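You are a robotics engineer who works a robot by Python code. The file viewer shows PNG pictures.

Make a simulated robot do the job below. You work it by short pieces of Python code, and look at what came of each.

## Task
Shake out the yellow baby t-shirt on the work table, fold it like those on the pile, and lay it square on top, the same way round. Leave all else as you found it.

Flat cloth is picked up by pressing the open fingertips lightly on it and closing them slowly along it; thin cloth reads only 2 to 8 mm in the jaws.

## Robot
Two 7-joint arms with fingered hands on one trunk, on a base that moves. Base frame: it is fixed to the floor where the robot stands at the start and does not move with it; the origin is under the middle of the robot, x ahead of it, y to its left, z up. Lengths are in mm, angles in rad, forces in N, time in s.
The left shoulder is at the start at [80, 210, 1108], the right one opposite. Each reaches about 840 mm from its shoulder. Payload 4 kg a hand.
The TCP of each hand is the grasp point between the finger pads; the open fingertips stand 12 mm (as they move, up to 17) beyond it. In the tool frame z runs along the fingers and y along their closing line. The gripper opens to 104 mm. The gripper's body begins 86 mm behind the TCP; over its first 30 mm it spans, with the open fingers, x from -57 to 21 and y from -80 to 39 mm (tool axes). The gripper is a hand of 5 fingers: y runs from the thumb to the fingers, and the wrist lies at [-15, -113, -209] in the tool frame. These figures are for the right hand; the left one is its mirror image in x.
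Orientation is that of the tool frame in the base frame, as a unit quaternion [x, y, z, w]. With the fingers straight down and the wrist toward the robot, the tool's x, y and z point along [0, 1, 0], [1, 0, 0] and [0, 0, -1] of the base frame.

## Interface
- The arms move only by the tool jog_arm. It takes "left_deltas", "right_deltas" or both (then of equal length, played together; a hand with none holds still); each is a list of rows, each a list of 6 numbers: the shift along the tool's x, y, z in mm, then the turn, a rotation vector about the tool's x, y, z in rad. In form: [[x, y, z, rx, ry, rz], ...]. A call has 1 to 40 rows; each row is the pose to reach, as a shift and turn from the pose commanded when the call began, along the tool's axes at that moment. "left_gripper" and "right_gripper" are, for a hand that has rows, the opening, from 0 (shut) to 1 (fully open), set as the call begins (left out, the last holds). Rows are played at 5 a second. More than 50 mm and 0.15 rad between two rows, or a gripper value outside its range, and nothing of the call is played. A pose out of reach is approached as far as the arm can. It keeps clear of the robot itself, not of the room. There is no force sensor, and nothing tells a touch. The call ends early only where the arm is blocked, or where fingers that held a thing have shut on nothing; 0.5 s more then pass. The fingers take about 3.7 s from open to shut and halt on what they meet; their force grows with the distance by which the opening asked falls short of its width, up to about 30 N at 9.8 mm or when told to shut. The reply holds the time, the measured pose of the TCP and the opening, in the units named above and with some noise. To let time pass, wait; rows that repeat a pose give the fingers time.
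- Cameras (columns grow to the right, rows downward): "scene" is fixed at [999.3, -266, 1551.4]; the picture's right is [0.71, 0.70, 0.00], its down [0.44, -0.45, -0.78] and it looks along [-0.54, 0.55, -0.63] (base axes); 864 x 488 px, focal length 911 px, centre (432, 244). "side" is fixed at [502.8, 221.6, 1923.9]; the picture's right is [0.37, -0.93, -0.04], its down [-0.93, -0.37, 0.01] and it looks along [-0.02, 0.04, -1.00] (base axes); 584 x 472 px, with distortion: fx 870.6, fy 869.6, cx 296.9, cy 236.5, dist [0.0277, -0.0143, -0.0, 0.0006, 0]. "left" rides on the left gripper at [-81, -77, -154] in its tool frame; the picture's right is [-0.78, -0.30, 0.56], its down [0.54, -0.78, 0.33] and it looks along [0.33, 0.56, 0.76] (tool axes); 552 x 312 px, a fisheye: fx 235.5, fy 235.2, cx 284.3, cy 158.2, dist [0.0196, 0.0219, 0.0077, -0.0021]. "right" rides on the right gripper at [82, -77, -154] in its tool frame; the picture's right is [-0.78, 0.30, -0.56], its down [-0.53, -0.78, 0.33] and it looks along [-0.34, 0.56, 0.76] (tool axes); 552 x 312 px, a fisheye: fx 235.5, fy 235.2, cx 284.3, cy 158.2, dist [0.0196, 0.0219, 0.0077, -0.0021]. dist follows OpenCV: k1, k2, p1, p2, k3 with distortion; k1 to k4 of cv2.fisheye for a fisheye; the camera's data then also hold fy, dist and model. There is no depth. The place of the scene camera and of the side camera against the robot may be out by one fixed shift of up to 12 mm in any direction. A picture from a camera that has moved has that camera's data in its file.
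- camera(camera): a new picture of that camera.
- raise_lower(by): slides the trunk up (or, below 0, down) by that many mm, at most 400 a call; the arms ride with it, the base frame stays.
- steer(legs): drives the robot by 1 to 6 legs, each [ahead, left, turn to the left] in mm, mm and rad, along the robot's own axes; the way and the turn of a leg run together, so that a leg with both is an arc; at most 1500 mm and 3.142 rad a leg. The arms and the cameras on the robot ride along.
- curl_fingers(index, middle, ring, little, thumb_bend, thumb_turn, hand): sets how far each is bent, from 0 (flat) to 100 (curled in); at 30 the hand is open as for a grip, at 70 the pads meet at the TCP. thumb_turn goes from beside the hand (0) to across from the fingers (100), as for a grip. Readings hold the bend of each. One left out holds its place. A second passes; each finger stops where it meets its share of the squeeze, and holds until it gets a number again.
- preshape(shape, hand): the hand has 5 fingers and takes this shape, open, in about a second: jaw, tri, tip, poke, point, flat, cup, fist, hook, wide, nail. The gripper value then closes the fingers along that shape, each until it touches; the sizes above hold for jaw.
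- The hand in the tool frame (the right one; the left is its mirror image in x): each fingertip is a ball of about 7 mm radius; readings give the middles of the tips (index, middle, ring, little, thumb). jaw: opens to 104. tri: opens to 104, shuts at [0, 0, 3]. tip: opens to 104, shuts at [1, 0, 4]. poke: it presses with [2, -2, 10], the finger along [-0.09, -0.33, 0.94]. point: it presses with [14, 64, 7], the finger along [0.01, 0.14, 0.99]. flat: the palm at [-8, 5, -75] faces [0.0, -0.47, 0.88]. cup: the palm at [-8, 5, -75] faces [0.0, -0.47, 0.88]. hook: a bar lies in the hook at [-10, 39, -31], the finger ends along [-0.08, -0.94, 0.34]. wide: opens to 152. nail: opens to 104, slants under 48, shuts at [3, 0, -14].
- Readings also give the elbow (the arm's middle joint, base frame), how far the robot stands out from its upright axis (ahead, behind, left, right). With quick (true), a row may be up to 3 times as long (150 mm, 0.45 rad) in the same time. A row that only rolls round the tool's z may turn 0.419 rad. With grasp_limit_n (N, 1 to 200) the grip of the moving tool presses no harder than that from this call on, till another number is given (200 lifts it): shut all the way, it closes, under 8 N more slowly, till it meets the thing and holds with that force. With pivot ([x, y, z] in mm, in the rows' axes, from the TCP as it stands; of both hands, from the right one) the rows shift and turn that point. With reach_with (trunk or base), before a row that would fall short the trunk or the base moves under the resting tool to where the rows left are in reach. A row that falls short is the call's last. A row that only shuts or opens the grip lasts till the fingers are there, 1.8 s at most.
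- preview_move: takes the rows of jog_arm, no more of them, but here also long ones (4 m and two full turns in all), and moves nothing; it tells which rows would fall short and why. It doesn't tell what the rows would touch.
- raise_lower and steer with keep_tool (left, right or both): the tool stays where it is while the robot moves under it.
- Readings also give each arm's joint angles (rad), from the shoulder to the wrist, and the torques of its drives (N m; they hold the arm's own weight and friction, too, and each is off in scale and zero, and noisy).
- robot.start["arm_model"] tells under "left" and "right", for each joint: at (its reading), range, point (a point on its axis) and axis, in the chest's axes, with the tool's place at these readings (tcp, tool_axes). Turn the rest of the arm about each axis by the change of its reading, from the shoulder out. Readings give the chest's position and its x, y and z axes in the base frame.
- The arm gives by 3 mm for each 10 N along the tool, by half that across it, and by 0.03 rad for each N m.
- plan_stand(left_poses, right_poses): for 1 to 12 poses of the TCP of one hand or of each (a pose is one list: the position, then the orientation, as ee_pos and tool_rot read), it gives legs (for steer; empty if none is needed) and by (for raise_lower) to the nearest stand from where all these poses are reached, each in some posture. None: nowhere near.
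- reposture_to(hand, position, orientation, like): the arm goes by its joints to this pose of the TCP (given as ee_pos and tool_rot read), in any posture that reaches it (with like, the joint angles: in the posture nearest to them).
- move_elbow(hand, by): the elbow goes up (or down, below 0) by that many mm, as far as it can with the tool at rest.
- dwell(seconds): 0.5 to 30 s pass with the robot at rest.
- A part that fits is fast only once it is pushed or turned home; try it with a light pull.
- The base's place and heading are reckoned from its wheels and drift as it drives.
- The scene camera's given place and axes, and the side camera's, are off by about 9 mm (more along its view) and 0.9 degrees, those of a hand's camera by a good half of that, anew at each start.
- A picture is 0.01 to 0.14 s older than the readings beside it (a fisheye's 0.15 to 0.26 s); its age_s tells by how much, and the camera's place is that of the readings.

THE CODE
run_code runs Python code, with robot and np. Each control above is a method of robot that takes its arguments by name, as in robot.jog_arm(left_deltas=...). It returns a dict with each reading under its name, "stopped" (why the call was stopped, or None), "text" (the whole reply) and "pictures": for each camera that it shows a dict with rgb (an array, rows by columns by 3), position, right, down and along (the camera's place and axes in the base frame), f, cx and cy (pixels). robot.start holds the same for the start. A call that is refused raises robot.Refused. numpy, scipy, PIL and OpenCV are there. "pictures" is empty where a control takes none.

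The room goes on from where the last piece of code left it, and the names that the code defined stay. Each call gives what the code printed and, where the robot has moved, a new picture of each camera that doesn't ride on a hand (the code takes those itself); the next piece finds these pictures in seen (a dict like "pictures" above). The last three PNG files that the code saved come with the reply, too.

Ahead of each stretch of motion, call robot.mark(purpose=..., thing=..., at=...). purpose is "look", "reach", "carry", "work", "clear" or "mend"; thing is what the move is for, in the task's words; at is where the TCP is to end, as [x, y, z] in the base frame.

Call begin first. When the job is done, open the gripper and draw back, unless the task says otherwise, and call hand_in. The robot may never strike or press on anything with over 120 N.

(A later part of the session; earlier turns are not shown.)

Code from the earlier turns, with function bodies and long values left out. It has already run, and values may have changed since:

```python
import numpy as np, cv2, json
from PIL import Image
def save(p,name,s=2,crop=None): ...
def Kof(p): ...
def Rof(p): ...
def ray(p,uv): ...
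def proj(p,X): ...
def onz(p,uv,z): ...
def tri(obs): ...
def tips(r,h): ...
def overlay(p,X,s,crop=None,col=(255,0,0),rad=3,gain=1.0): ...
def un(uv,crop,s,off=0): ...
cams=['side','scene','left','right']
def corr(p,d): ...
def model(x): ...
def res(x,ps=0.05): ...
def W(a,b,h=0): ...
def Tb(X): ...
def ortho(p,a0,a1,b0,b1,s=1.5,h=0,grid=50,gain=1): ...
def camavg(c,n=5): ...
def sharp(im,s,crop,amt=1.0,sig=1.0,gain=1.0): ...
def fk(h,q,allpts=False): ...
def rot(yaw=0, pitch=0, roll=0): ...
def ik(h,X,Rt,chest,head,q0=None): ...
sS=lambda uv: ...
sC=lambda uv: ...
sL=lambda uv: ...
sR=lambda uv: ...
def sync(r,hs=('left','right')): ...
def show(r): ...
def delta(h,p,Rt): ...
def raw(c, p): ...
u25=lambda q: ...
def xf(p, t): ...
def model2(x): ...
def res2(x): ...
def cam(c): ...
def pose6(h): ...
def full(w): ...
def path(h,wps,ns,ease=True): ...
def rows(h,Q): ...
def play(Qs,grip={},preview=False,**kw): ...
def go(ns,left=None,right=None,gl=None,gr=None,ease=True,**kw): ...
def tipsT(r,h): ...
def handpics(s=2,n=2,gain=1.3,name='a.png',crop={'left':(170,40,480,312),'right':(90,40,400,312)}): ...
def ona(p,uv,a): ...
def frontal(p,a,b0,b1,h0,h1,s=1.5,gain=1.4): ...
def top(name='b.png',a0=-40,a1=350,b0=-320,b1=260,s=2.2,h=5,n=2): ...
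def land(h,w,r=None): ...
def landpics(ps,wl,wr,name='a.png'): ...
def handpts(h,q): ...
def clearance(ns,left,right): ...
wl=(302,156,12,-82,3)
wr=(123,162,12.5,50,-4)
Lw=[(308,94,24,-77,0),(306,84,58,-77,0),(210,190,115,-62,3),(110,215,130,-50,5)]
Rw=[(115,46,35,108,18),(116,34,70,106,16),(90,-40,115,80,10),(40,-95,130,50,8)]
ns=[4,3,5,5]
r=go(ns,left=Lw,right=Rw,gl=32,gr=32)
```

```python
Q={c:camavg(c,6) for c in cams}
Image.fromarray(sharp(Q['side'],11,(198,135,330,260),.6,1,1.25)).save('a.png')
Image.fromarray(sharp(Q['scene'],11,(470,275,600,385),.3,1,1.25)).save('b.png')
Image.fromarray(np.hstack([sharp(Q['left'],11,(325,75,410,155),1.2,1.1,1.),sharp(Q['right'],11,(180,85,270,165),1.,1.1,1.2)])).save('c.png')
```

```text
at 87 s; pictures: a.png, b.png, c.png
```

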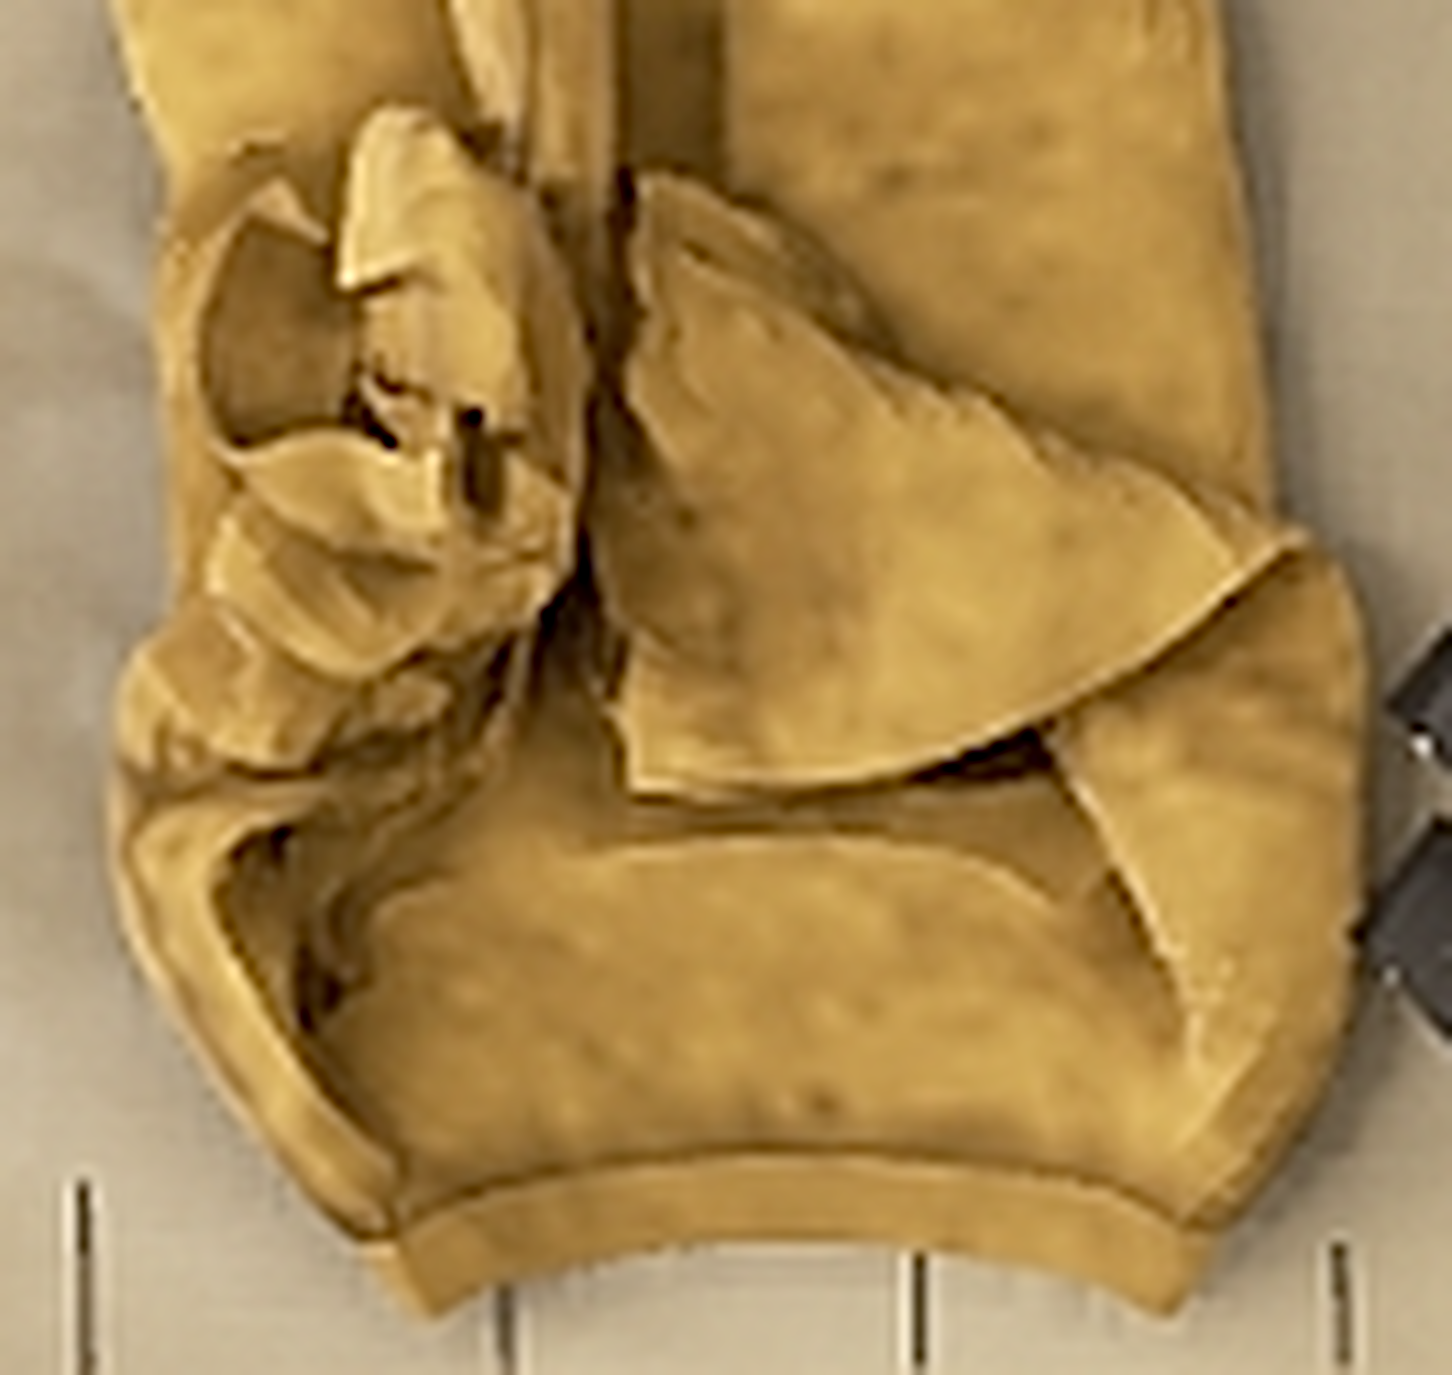

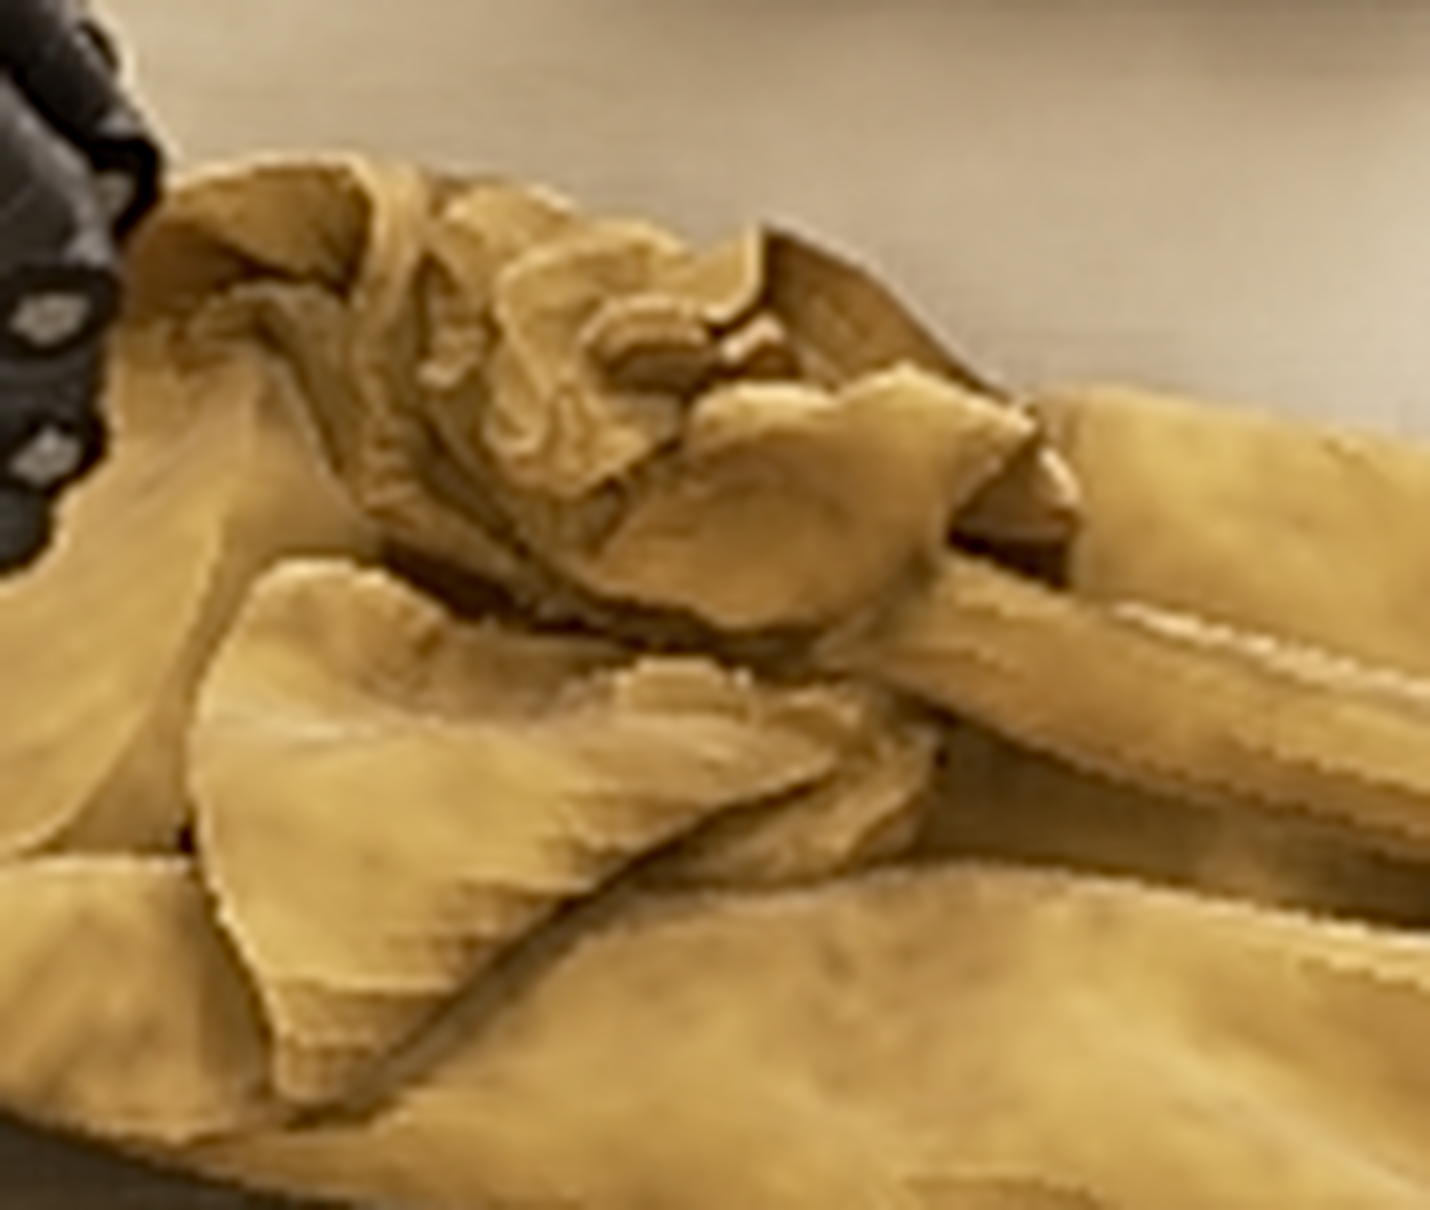

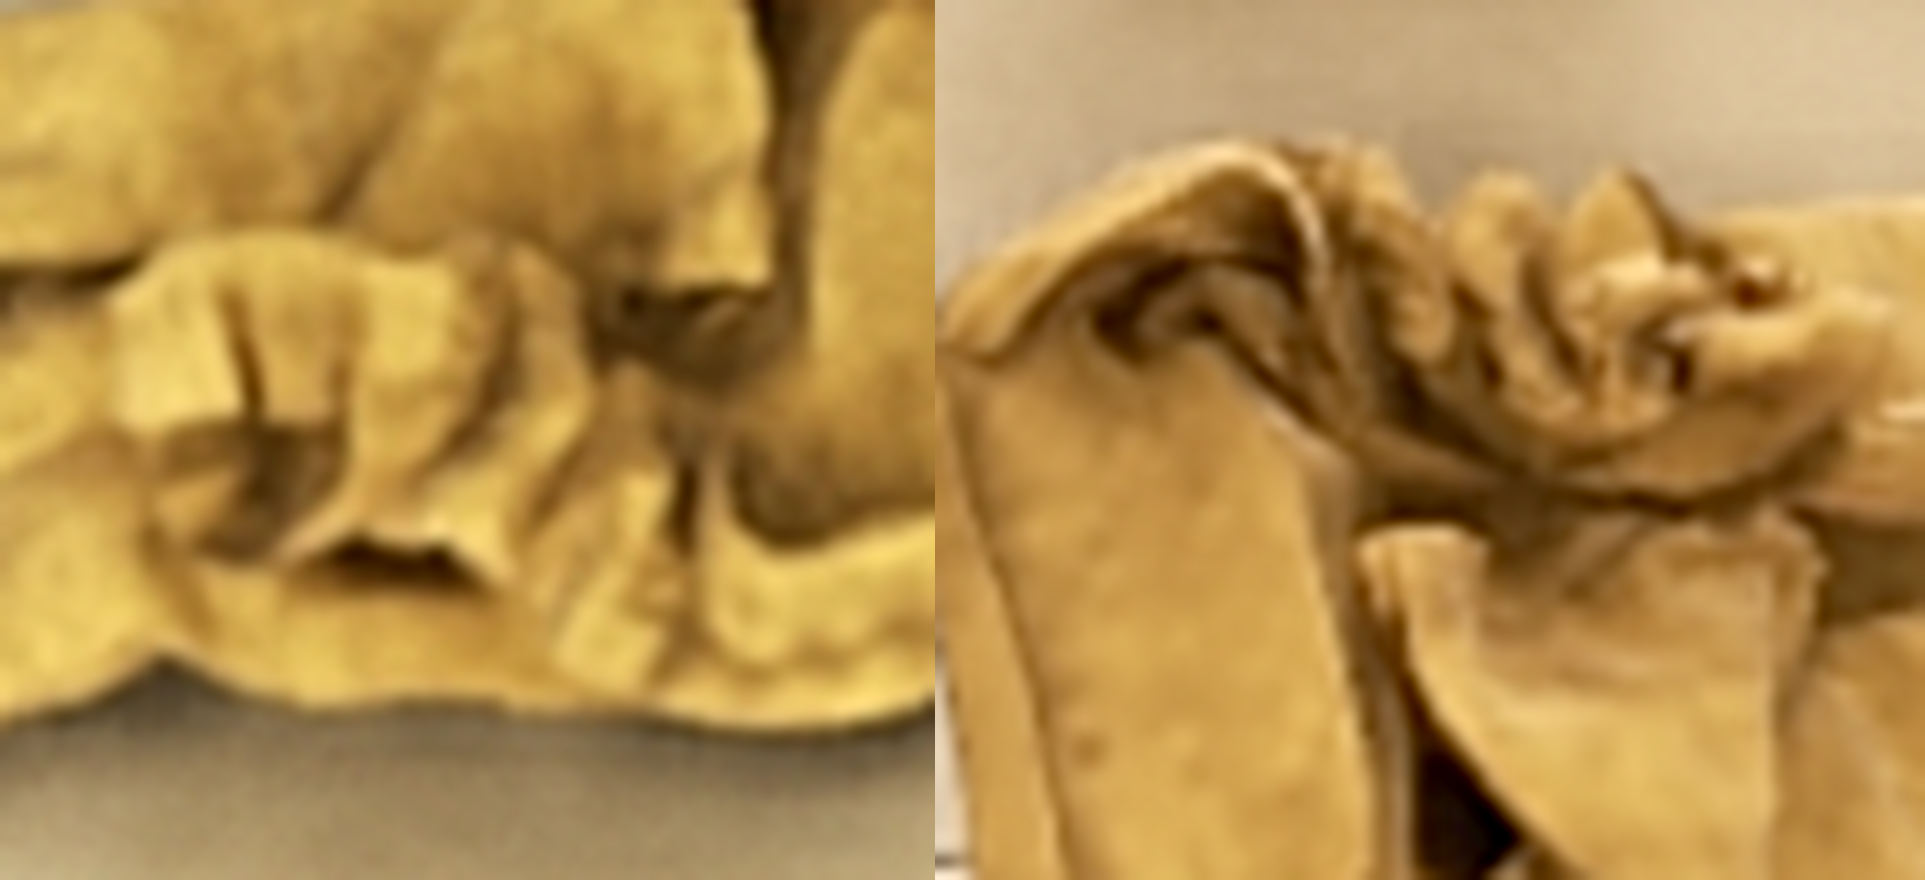

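```python
sS=lambda uv:un(uv,(198,135),11); sC=lambda uv:un(uv,(470,275),11); sL=lambda uv:un(uv,(325,75),11); sR=lambda uv:un(uv,(180,85),11,935)
for n,o in {'rim near-left':[(Q['side'],sS((235,455))),(Q['scene'],sC((765,228))),(Q['right'],sR((1620,170)))],
 'rim flap':[(Q['side'],sS((340,285))),(Q['scene'],sC((905,367))),(Q['left'],sL((240,410)))],
 'rim far':[(Q['side'],sS((385,105))),(Q['scene'],sC((1035,420))),(Q['left'],sL((115,425)))],
 'rim far-left':[(Q['side'],sS((280,180))),(Q['scene'],sC((1050,450)))],
 'rim right':[(Q['side'],sS((510,430))),(Q['scene'],sC((700,415)))],
 'rim mid':[(Q['side'],sS((440,470))),(Q['scene'],sC((640,305)))],
 'fold2':[(Q['side'],sS((215,570))),(Q['scene'],sC((620,225))),(Q['right'],sR((1495,178)))],
 'shoulder':[(Q['side'],sS((215,860))),(Q['scene'],sC((360,165))),(Q['right'],sR((1240,148)))],
 'r cuff corner':[(Q['side'],sS((632,785))),(Q['scene'],sC((275,570))),(Q['right'],sR((1365,545))),(Q['left'],sL((770,285)))],
 'r pleat':[(Q['side'],sS((1300,535))),(Q['scene'],sC((290,1095)))]}.items():
    X,e=tri(o);print(n,Tb(X),e)
```

```text
rim near-left [110.1  76.9  40.1] [0.8, 0.9, 1.6]
rim flap [129.7  64.4  36. ] [0.3, 0.2, 0.3]
rim far [148.   61.8  34.5] [3.9, 3.6, 2.6]
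rim far-left [143.9  73.2  21.5] [0.5, 0.5]
rim right [113.   44.3  40.9] [0.3, 0.3]
rim mid [105.9  50.8  48.7] [1.8, 1.8]
fold2 [95.2 79.6 32.9] [2.0, 1.9, 1.4]
shoulder [62.2 82.8 28.3] [2.8, 1.2, 3.8]
r cuff corner [71.5 33.2 14.5] [1.0, 1.0, 1.6, 1.2]
r pleat [100.6 -46.3  22.8] [0.0, 0.0]
at 87 s; pictures: none, as the robot has not moved
```

```python
robot.mark(purpose='mend',thing='yellow baby t-shirt, bunched left sleeve',at=W(114,60,42).tolist())
Rw=[(95,30,105,78,5,-12),(110,60,68,88,2,-18)]
r=go([6,4],right=Rw,gr=44)
p=camavg('right',3)
wr=(114,60,42,88,2,-18)
print(Tb(land('right',wr)))
Image.fromarray(overlay(p,land('right',wr)[[0,1,2,4]],5,(150,90,400,290),col=(0,0,255),rad=5,gain=1.2)).save('a.png')
```

```text
t 89.1 stopped None chest [110.7, 141.7, 1108.4]
left [111.4 215.4 129.4] ypr [-50.1   4.9  -0.1] gap 32.7 elbow [-144.6  338.1   89.8] q [0.73, 0.72, -0.48, 1.83, 1.04, -1.86, -0.54]
right [108.6  60.4  67.4] ypr [ 88.1   1.4 -17.7] gap 43.7 elbow [ -77.9 -275.   107.8] q [0.23, 0.79, -0.96, 1.7, 0.86, -1.37, -0.64]
[[110.5  89.   37.7]
 [126.7  88.9  42.6]
 [140.9  88.5  51.6]
 [151.9  89.6  67.8]
 [113.4  29.9  38.3]]
at 89 s; pictures: scene, side, a.png
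```

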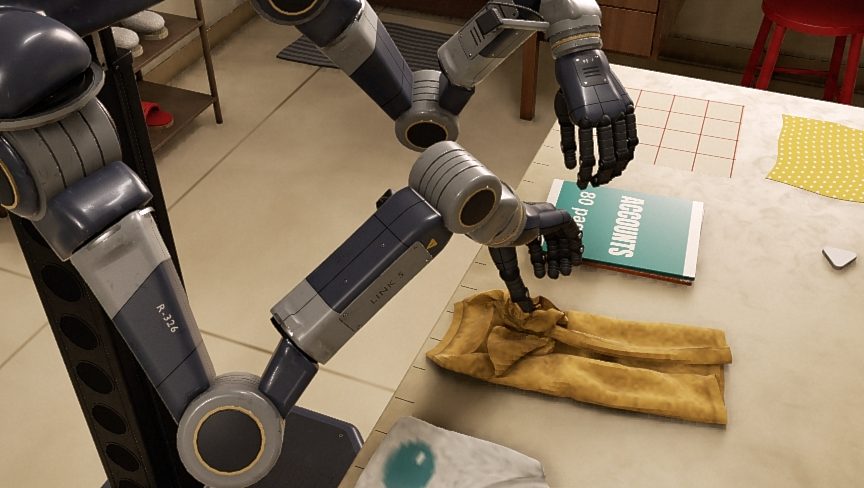

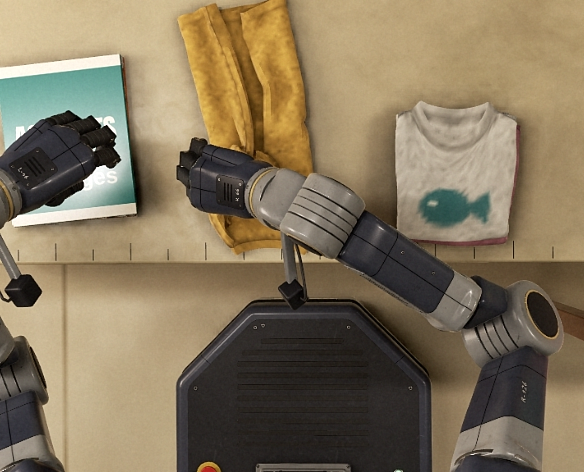

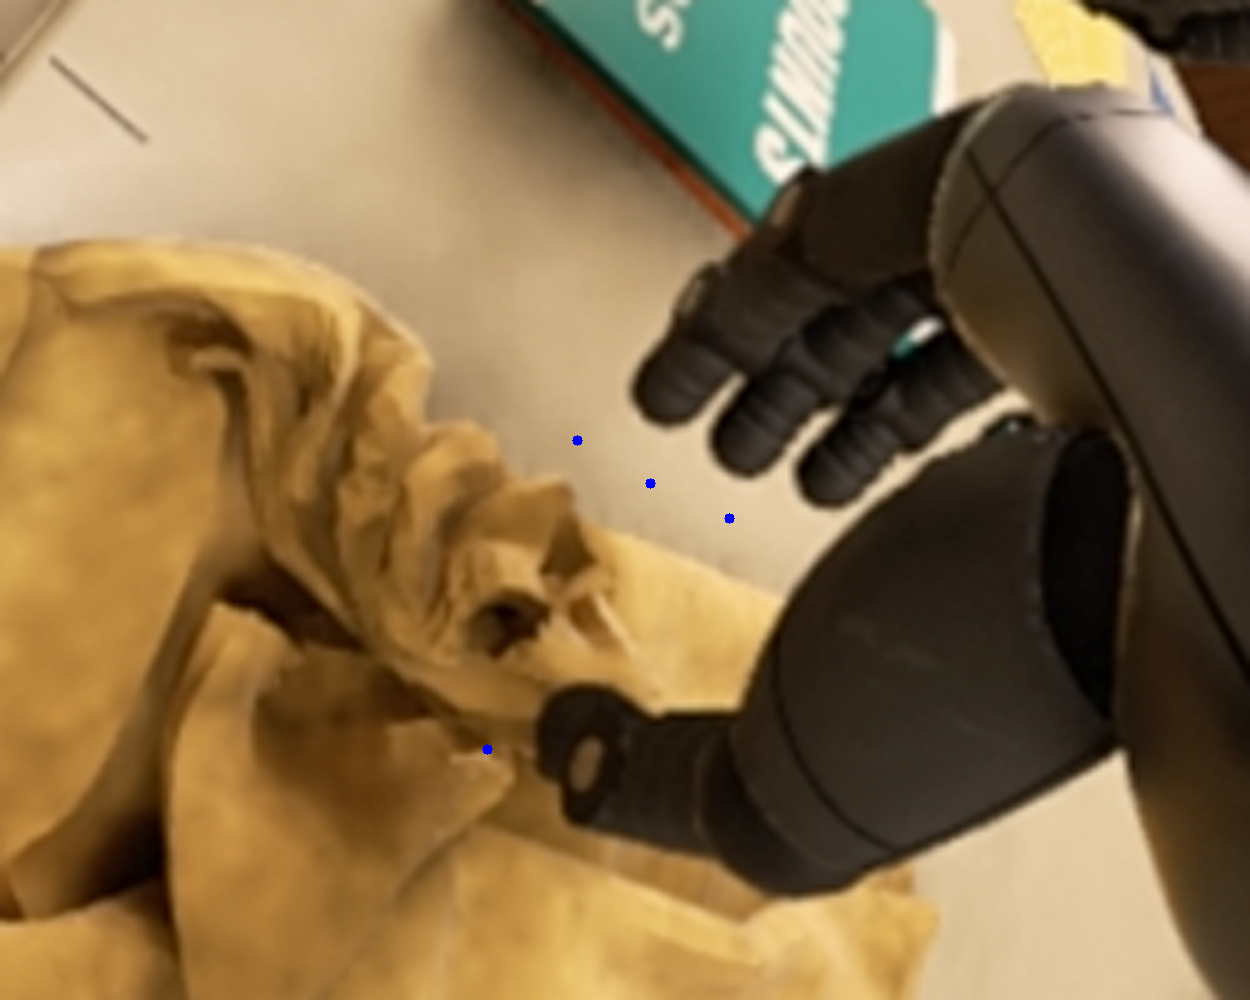

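```python
r=go([3],right=[(114,59,41,88,2,-18)])
r=go([8],right=[(113,56,41,88,2,-18)],gr=0,ease=False)
print(tipsT(r,'right')[[0,1,2,4]],r['right_bend'])
a=sharp(cam('right'),4,(150,90,400,290),.7,1.1,1.2)
robot.mark(purpose='mend',thing='yellow baby t-shirt, bunched left sleeve',at=W(118,22,68).tolist())
r=go([5],right=[(118,25,70,90,10,-14)])
b=sharp(cam('right'),4,(150,90,400,290),.7,1.1,1.2)
Image.fromarray(np.hstack([a,b])).save('a.png')
Image.fromarray(np.hstack([sharp(camavg('left',3),5,(290,20,470,190),1.2,1.1,1.),sharp(cam('scene'),5,(420,240,620,410),.3,1,1.2)])).save('b.png')
```

```text
t 90.0 stopped None chest [110.8, 141.8, 1108.4]
left [111.5 215.5 129.3] ypr [-50.1   4.9  -0.1] gap 32.7 elbow [-144.6  338.1   89.8] q [0.73, 0.72, -0.48, 1.83, 1.04, -1.86, -0.54]
right [112.7  59.2  40.4] ypr [ 88.1   1.6 -17.6] gap 43.7 elbow [ -91.3 -276.3   95.8] q [0.25, 0.73, -0.98, 1.66, 0.83, -1.31, -0.7]
t 93.8 stopped None chest [110.8, 141.7, 1108.4]
left [111.5 215.4 129.3] ypr [-50.1   4.9  -0.1] gap 32.7 elbow [-144.6  338.1   89.8] q [0.73, 0.72, -0.48, 1.83, 1.04, -1.86, -0.54]
right [111.4  56.9  41.3] ypr [ 88.1   1.6 -17.6] gap 0.0 elbow [ -92.6 -276.9   95.8] q [0.26, 0.73, -0.98, 1.67, 0.83, -1.32, -0.7]
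[[107.6  61.2  36. ]
 [122.7  56.4  39.6]
 [136.7  55.2  49.1]
 [111.8  47.9  38.6]] [69.0, 71.0, 72.0, 72.0, 70.0, 100.0]
t 95.2 stopped None chest [110.9, 141.6, 1108.3]
left [111.5 215.4 129.3] ypr [-50.1   4.9  -0.1] gap 32.7 elbow [-144.6  338.1   89.8] q [0.73, 0.72, -0.48, 1.83, 1.04, -1.86, -0.54]
right [116.8  25.2  69.8] ypr [ 89.7   9.7 -13.7] gap 0.0 elbow [-105.2 -295.6   91.8] q [0.38, 0.71, -0.88, 1.68, 1.06, -1.36, -0.84]
at 95 s; pictures: scene, side, a.png, b.png
```

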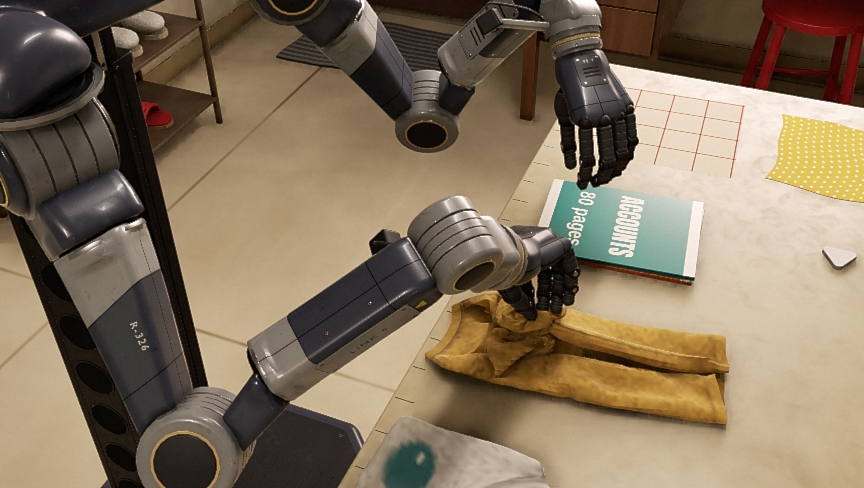

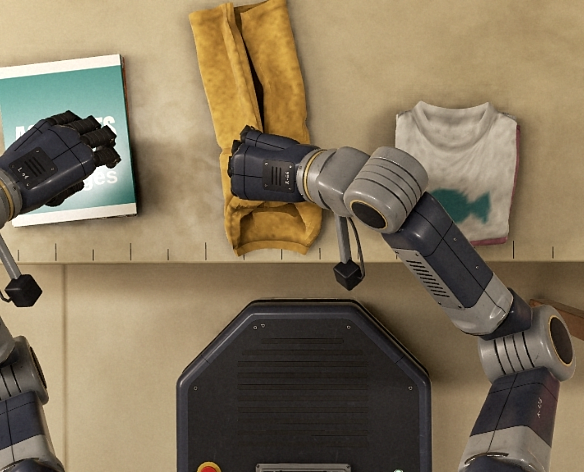

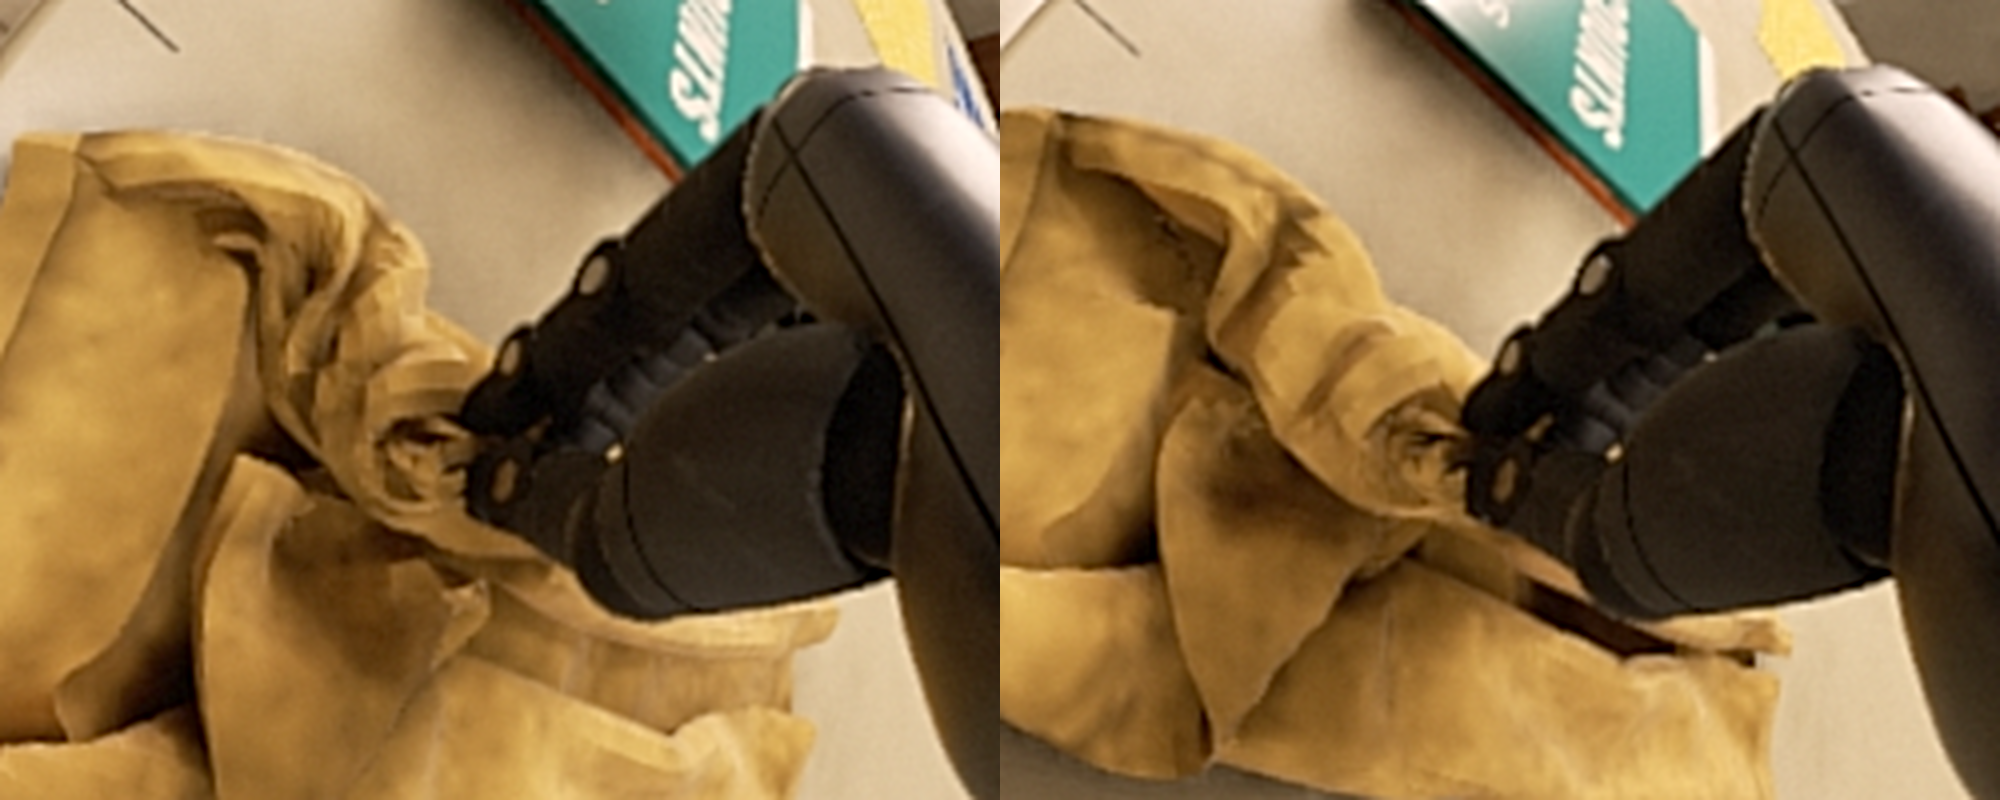

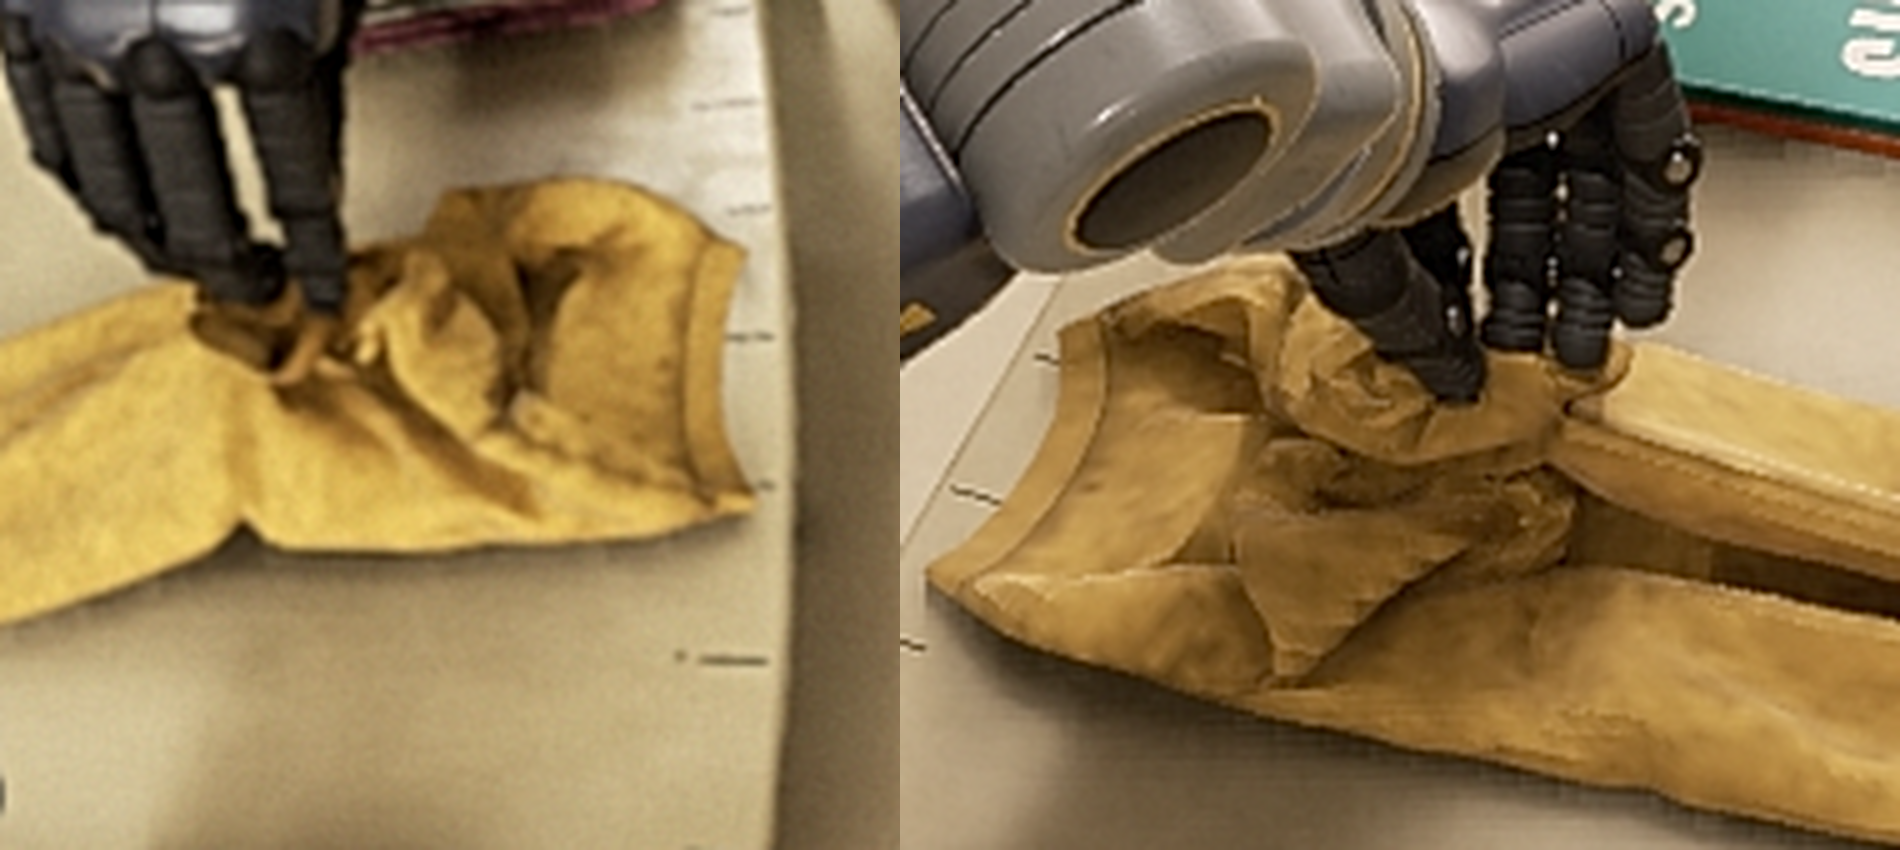

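```python
Q={c:camavg(c,6) for c in cams}
Image.fromarray(sharp(Q['scene'],11,(455,280,585,385),.3,1,1.6)).save('a.png')
Image.fromarray(np.hstack([sharp(Q['right'],8,(185,125,305,245),.9,1.1,1.3),sharp(Q['left'],10,(315,55,411,151),1.2,1.1,1.2)])).save('b.png')
Image.fromarray(ortho(Q['side'],-20,350,-120,200,3,h=8,gain=1.2)).save('c.png')
```

```text
at 95 s; pictures: a.png, b.png, c.png
```

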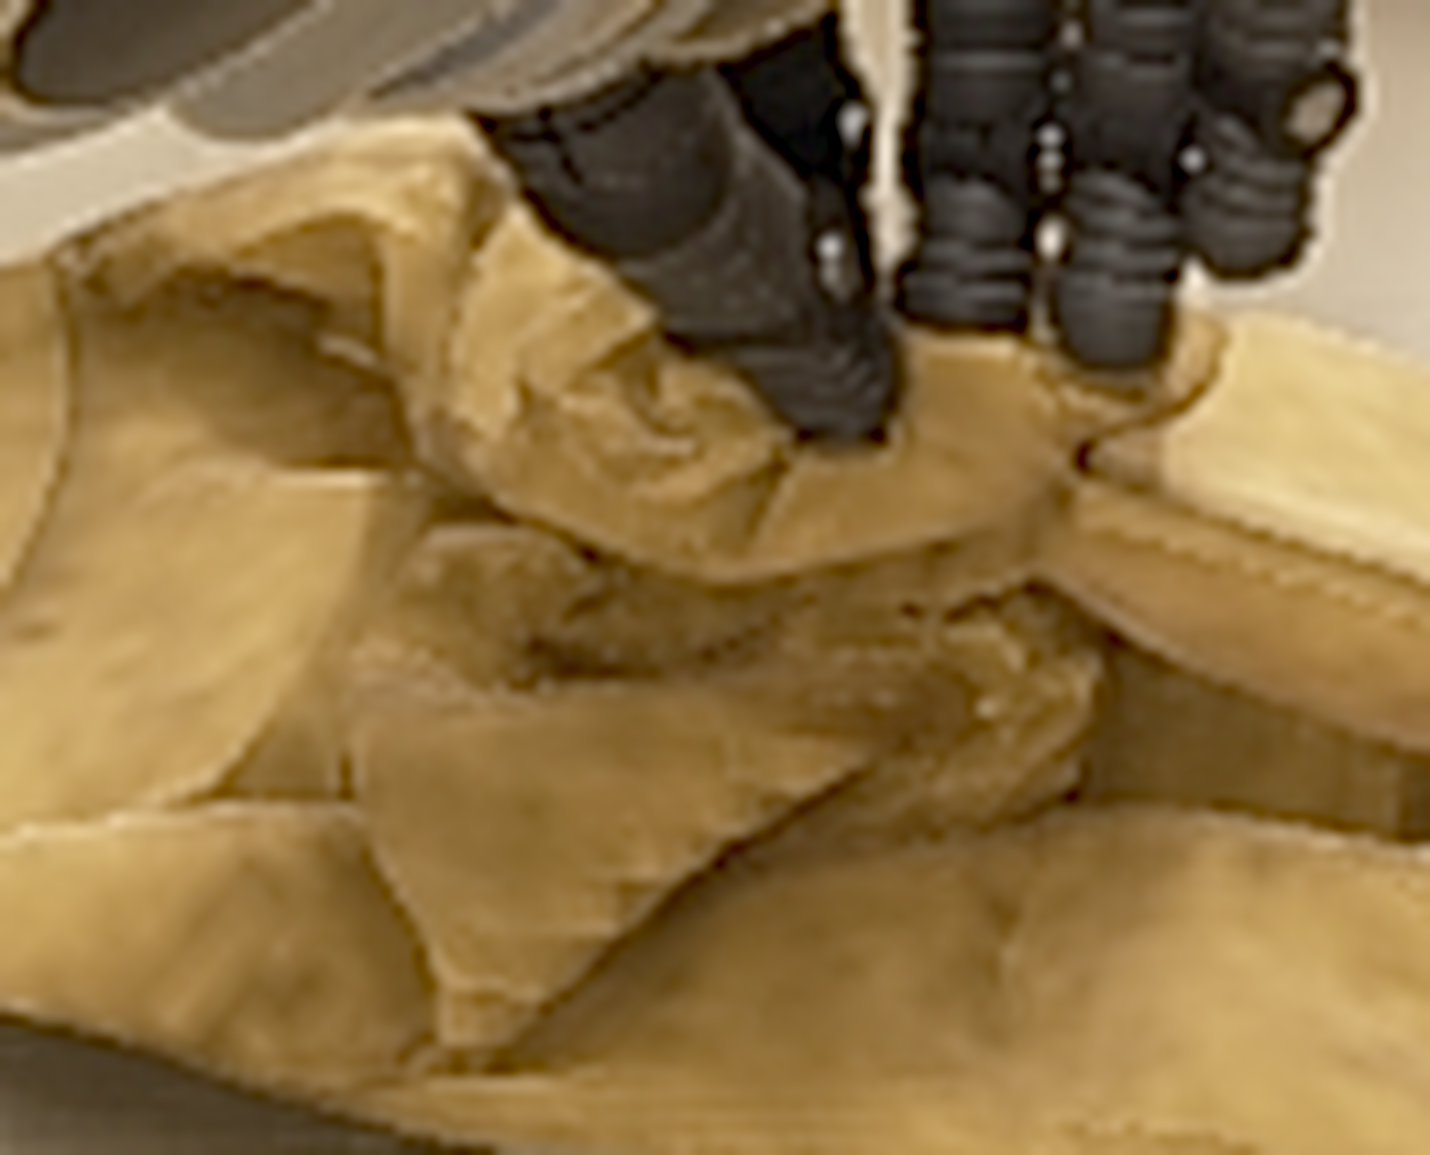

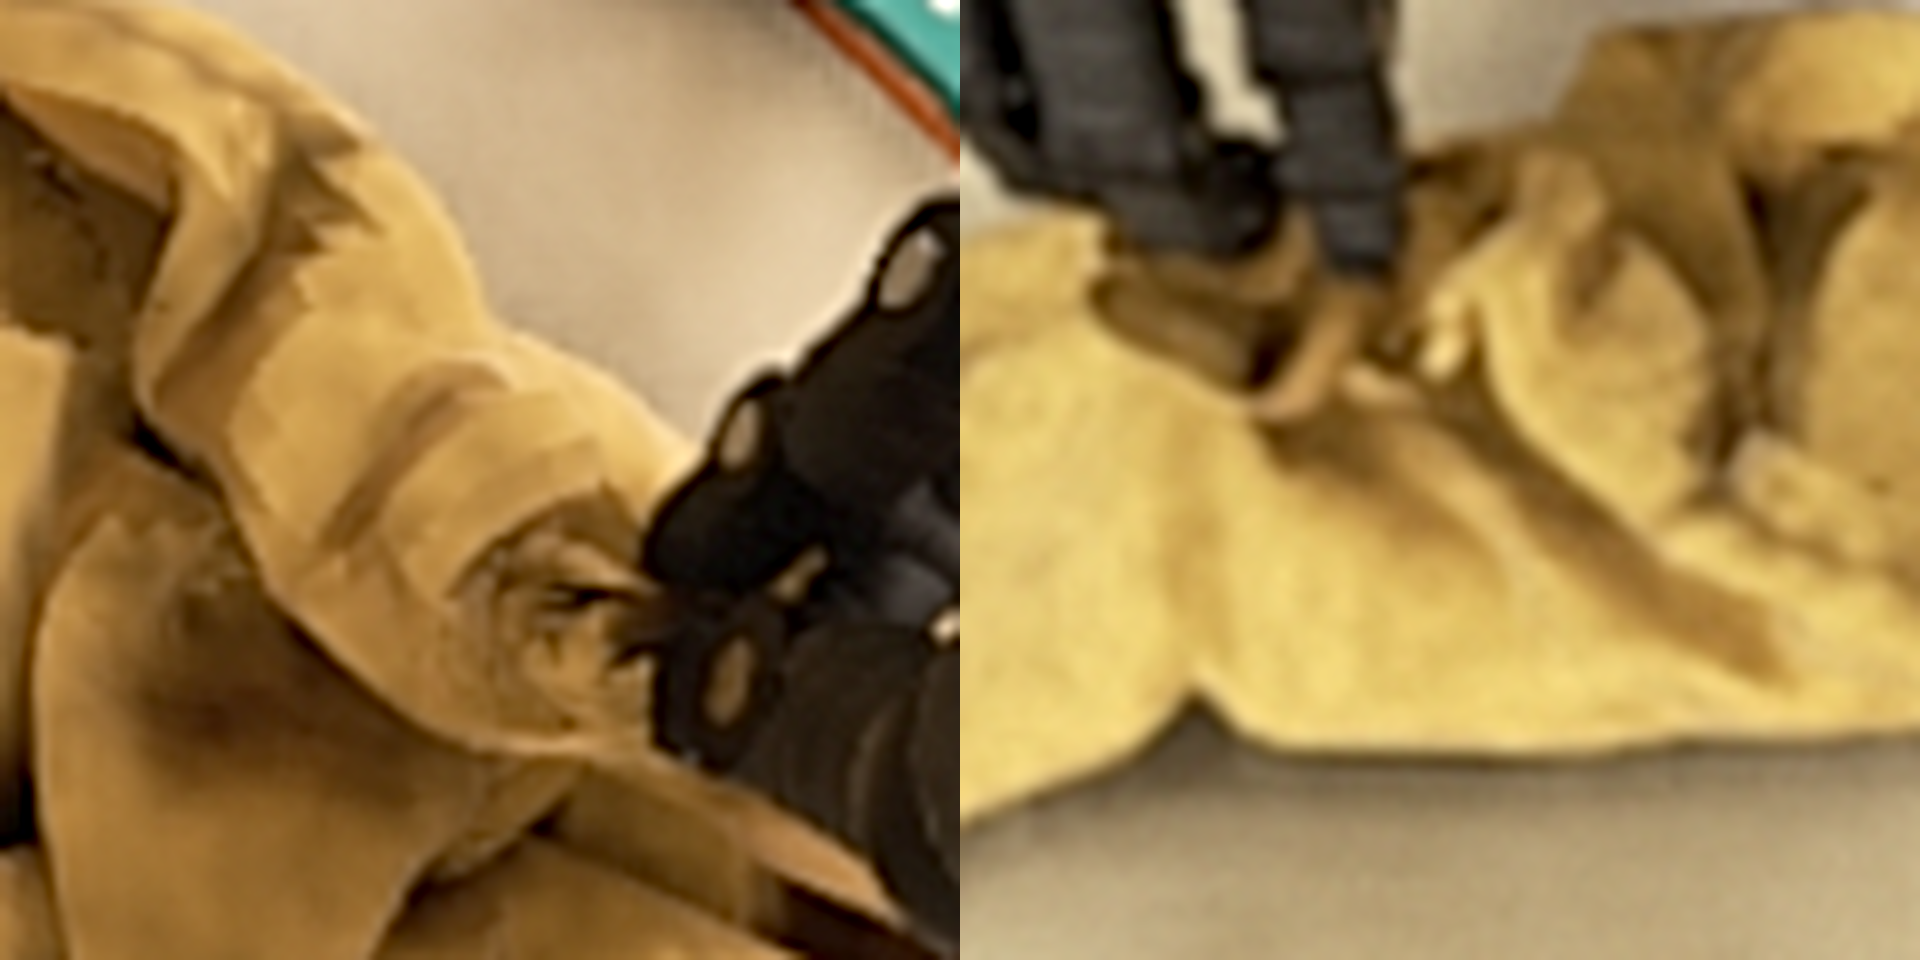

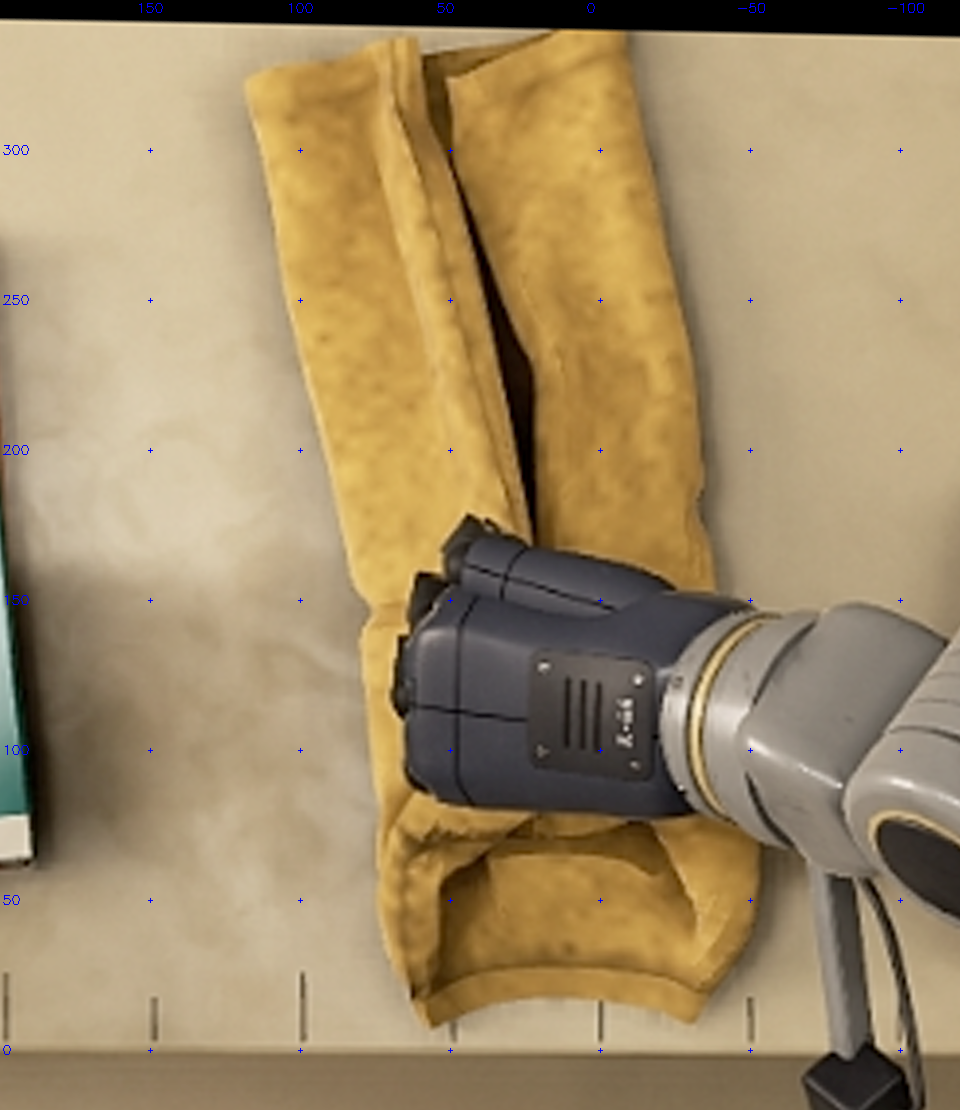

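```python
Rw=[(124,52,60,90,16,-14),(130,70,52,90,22,-14)]
Lw=[(65,165,95,-58,15),(42,122,55,-62,25)]
print(clearance([4,4],Lw,Rw))
robot.mark(purpose='mend',thing='yellow baby t-shirt, bunched left sleeve',at=W(42,122,55).tolist())
r=go([4,4],left=Lw,right=Rw,gl=24)
ps=handpics(4,crop={'left':(230,70,460,290),'right':(110,70,340,290)})
S1=top(b0=-200,b1=220,s=3)
```

```text
[116. 104.  85.  66.  53.  44.  35.  27.  23.]
t 97.5 stopped None chest [110.5, 141.1, 1108.8]
left [ 42.8 122.5  54.5] ypr [-62.   25.1  -0.4] gap 24.3 elbow [-272.1  224.4   27.8] q [0.82, 0.11, -0.49, 2.01, 1.13, -1.68, -1.02]
right [128.3  70.4  51.8] ypr [ 89.9  21.8 -13.9] gap 0.0 elbow [-123.7 -279.8   75.8] q [0.33, 0.62, -0.86, 1.56, 1.17, -1.13, -1.0]
at 98 s; pictures: scene, side, a.png, b.png
```

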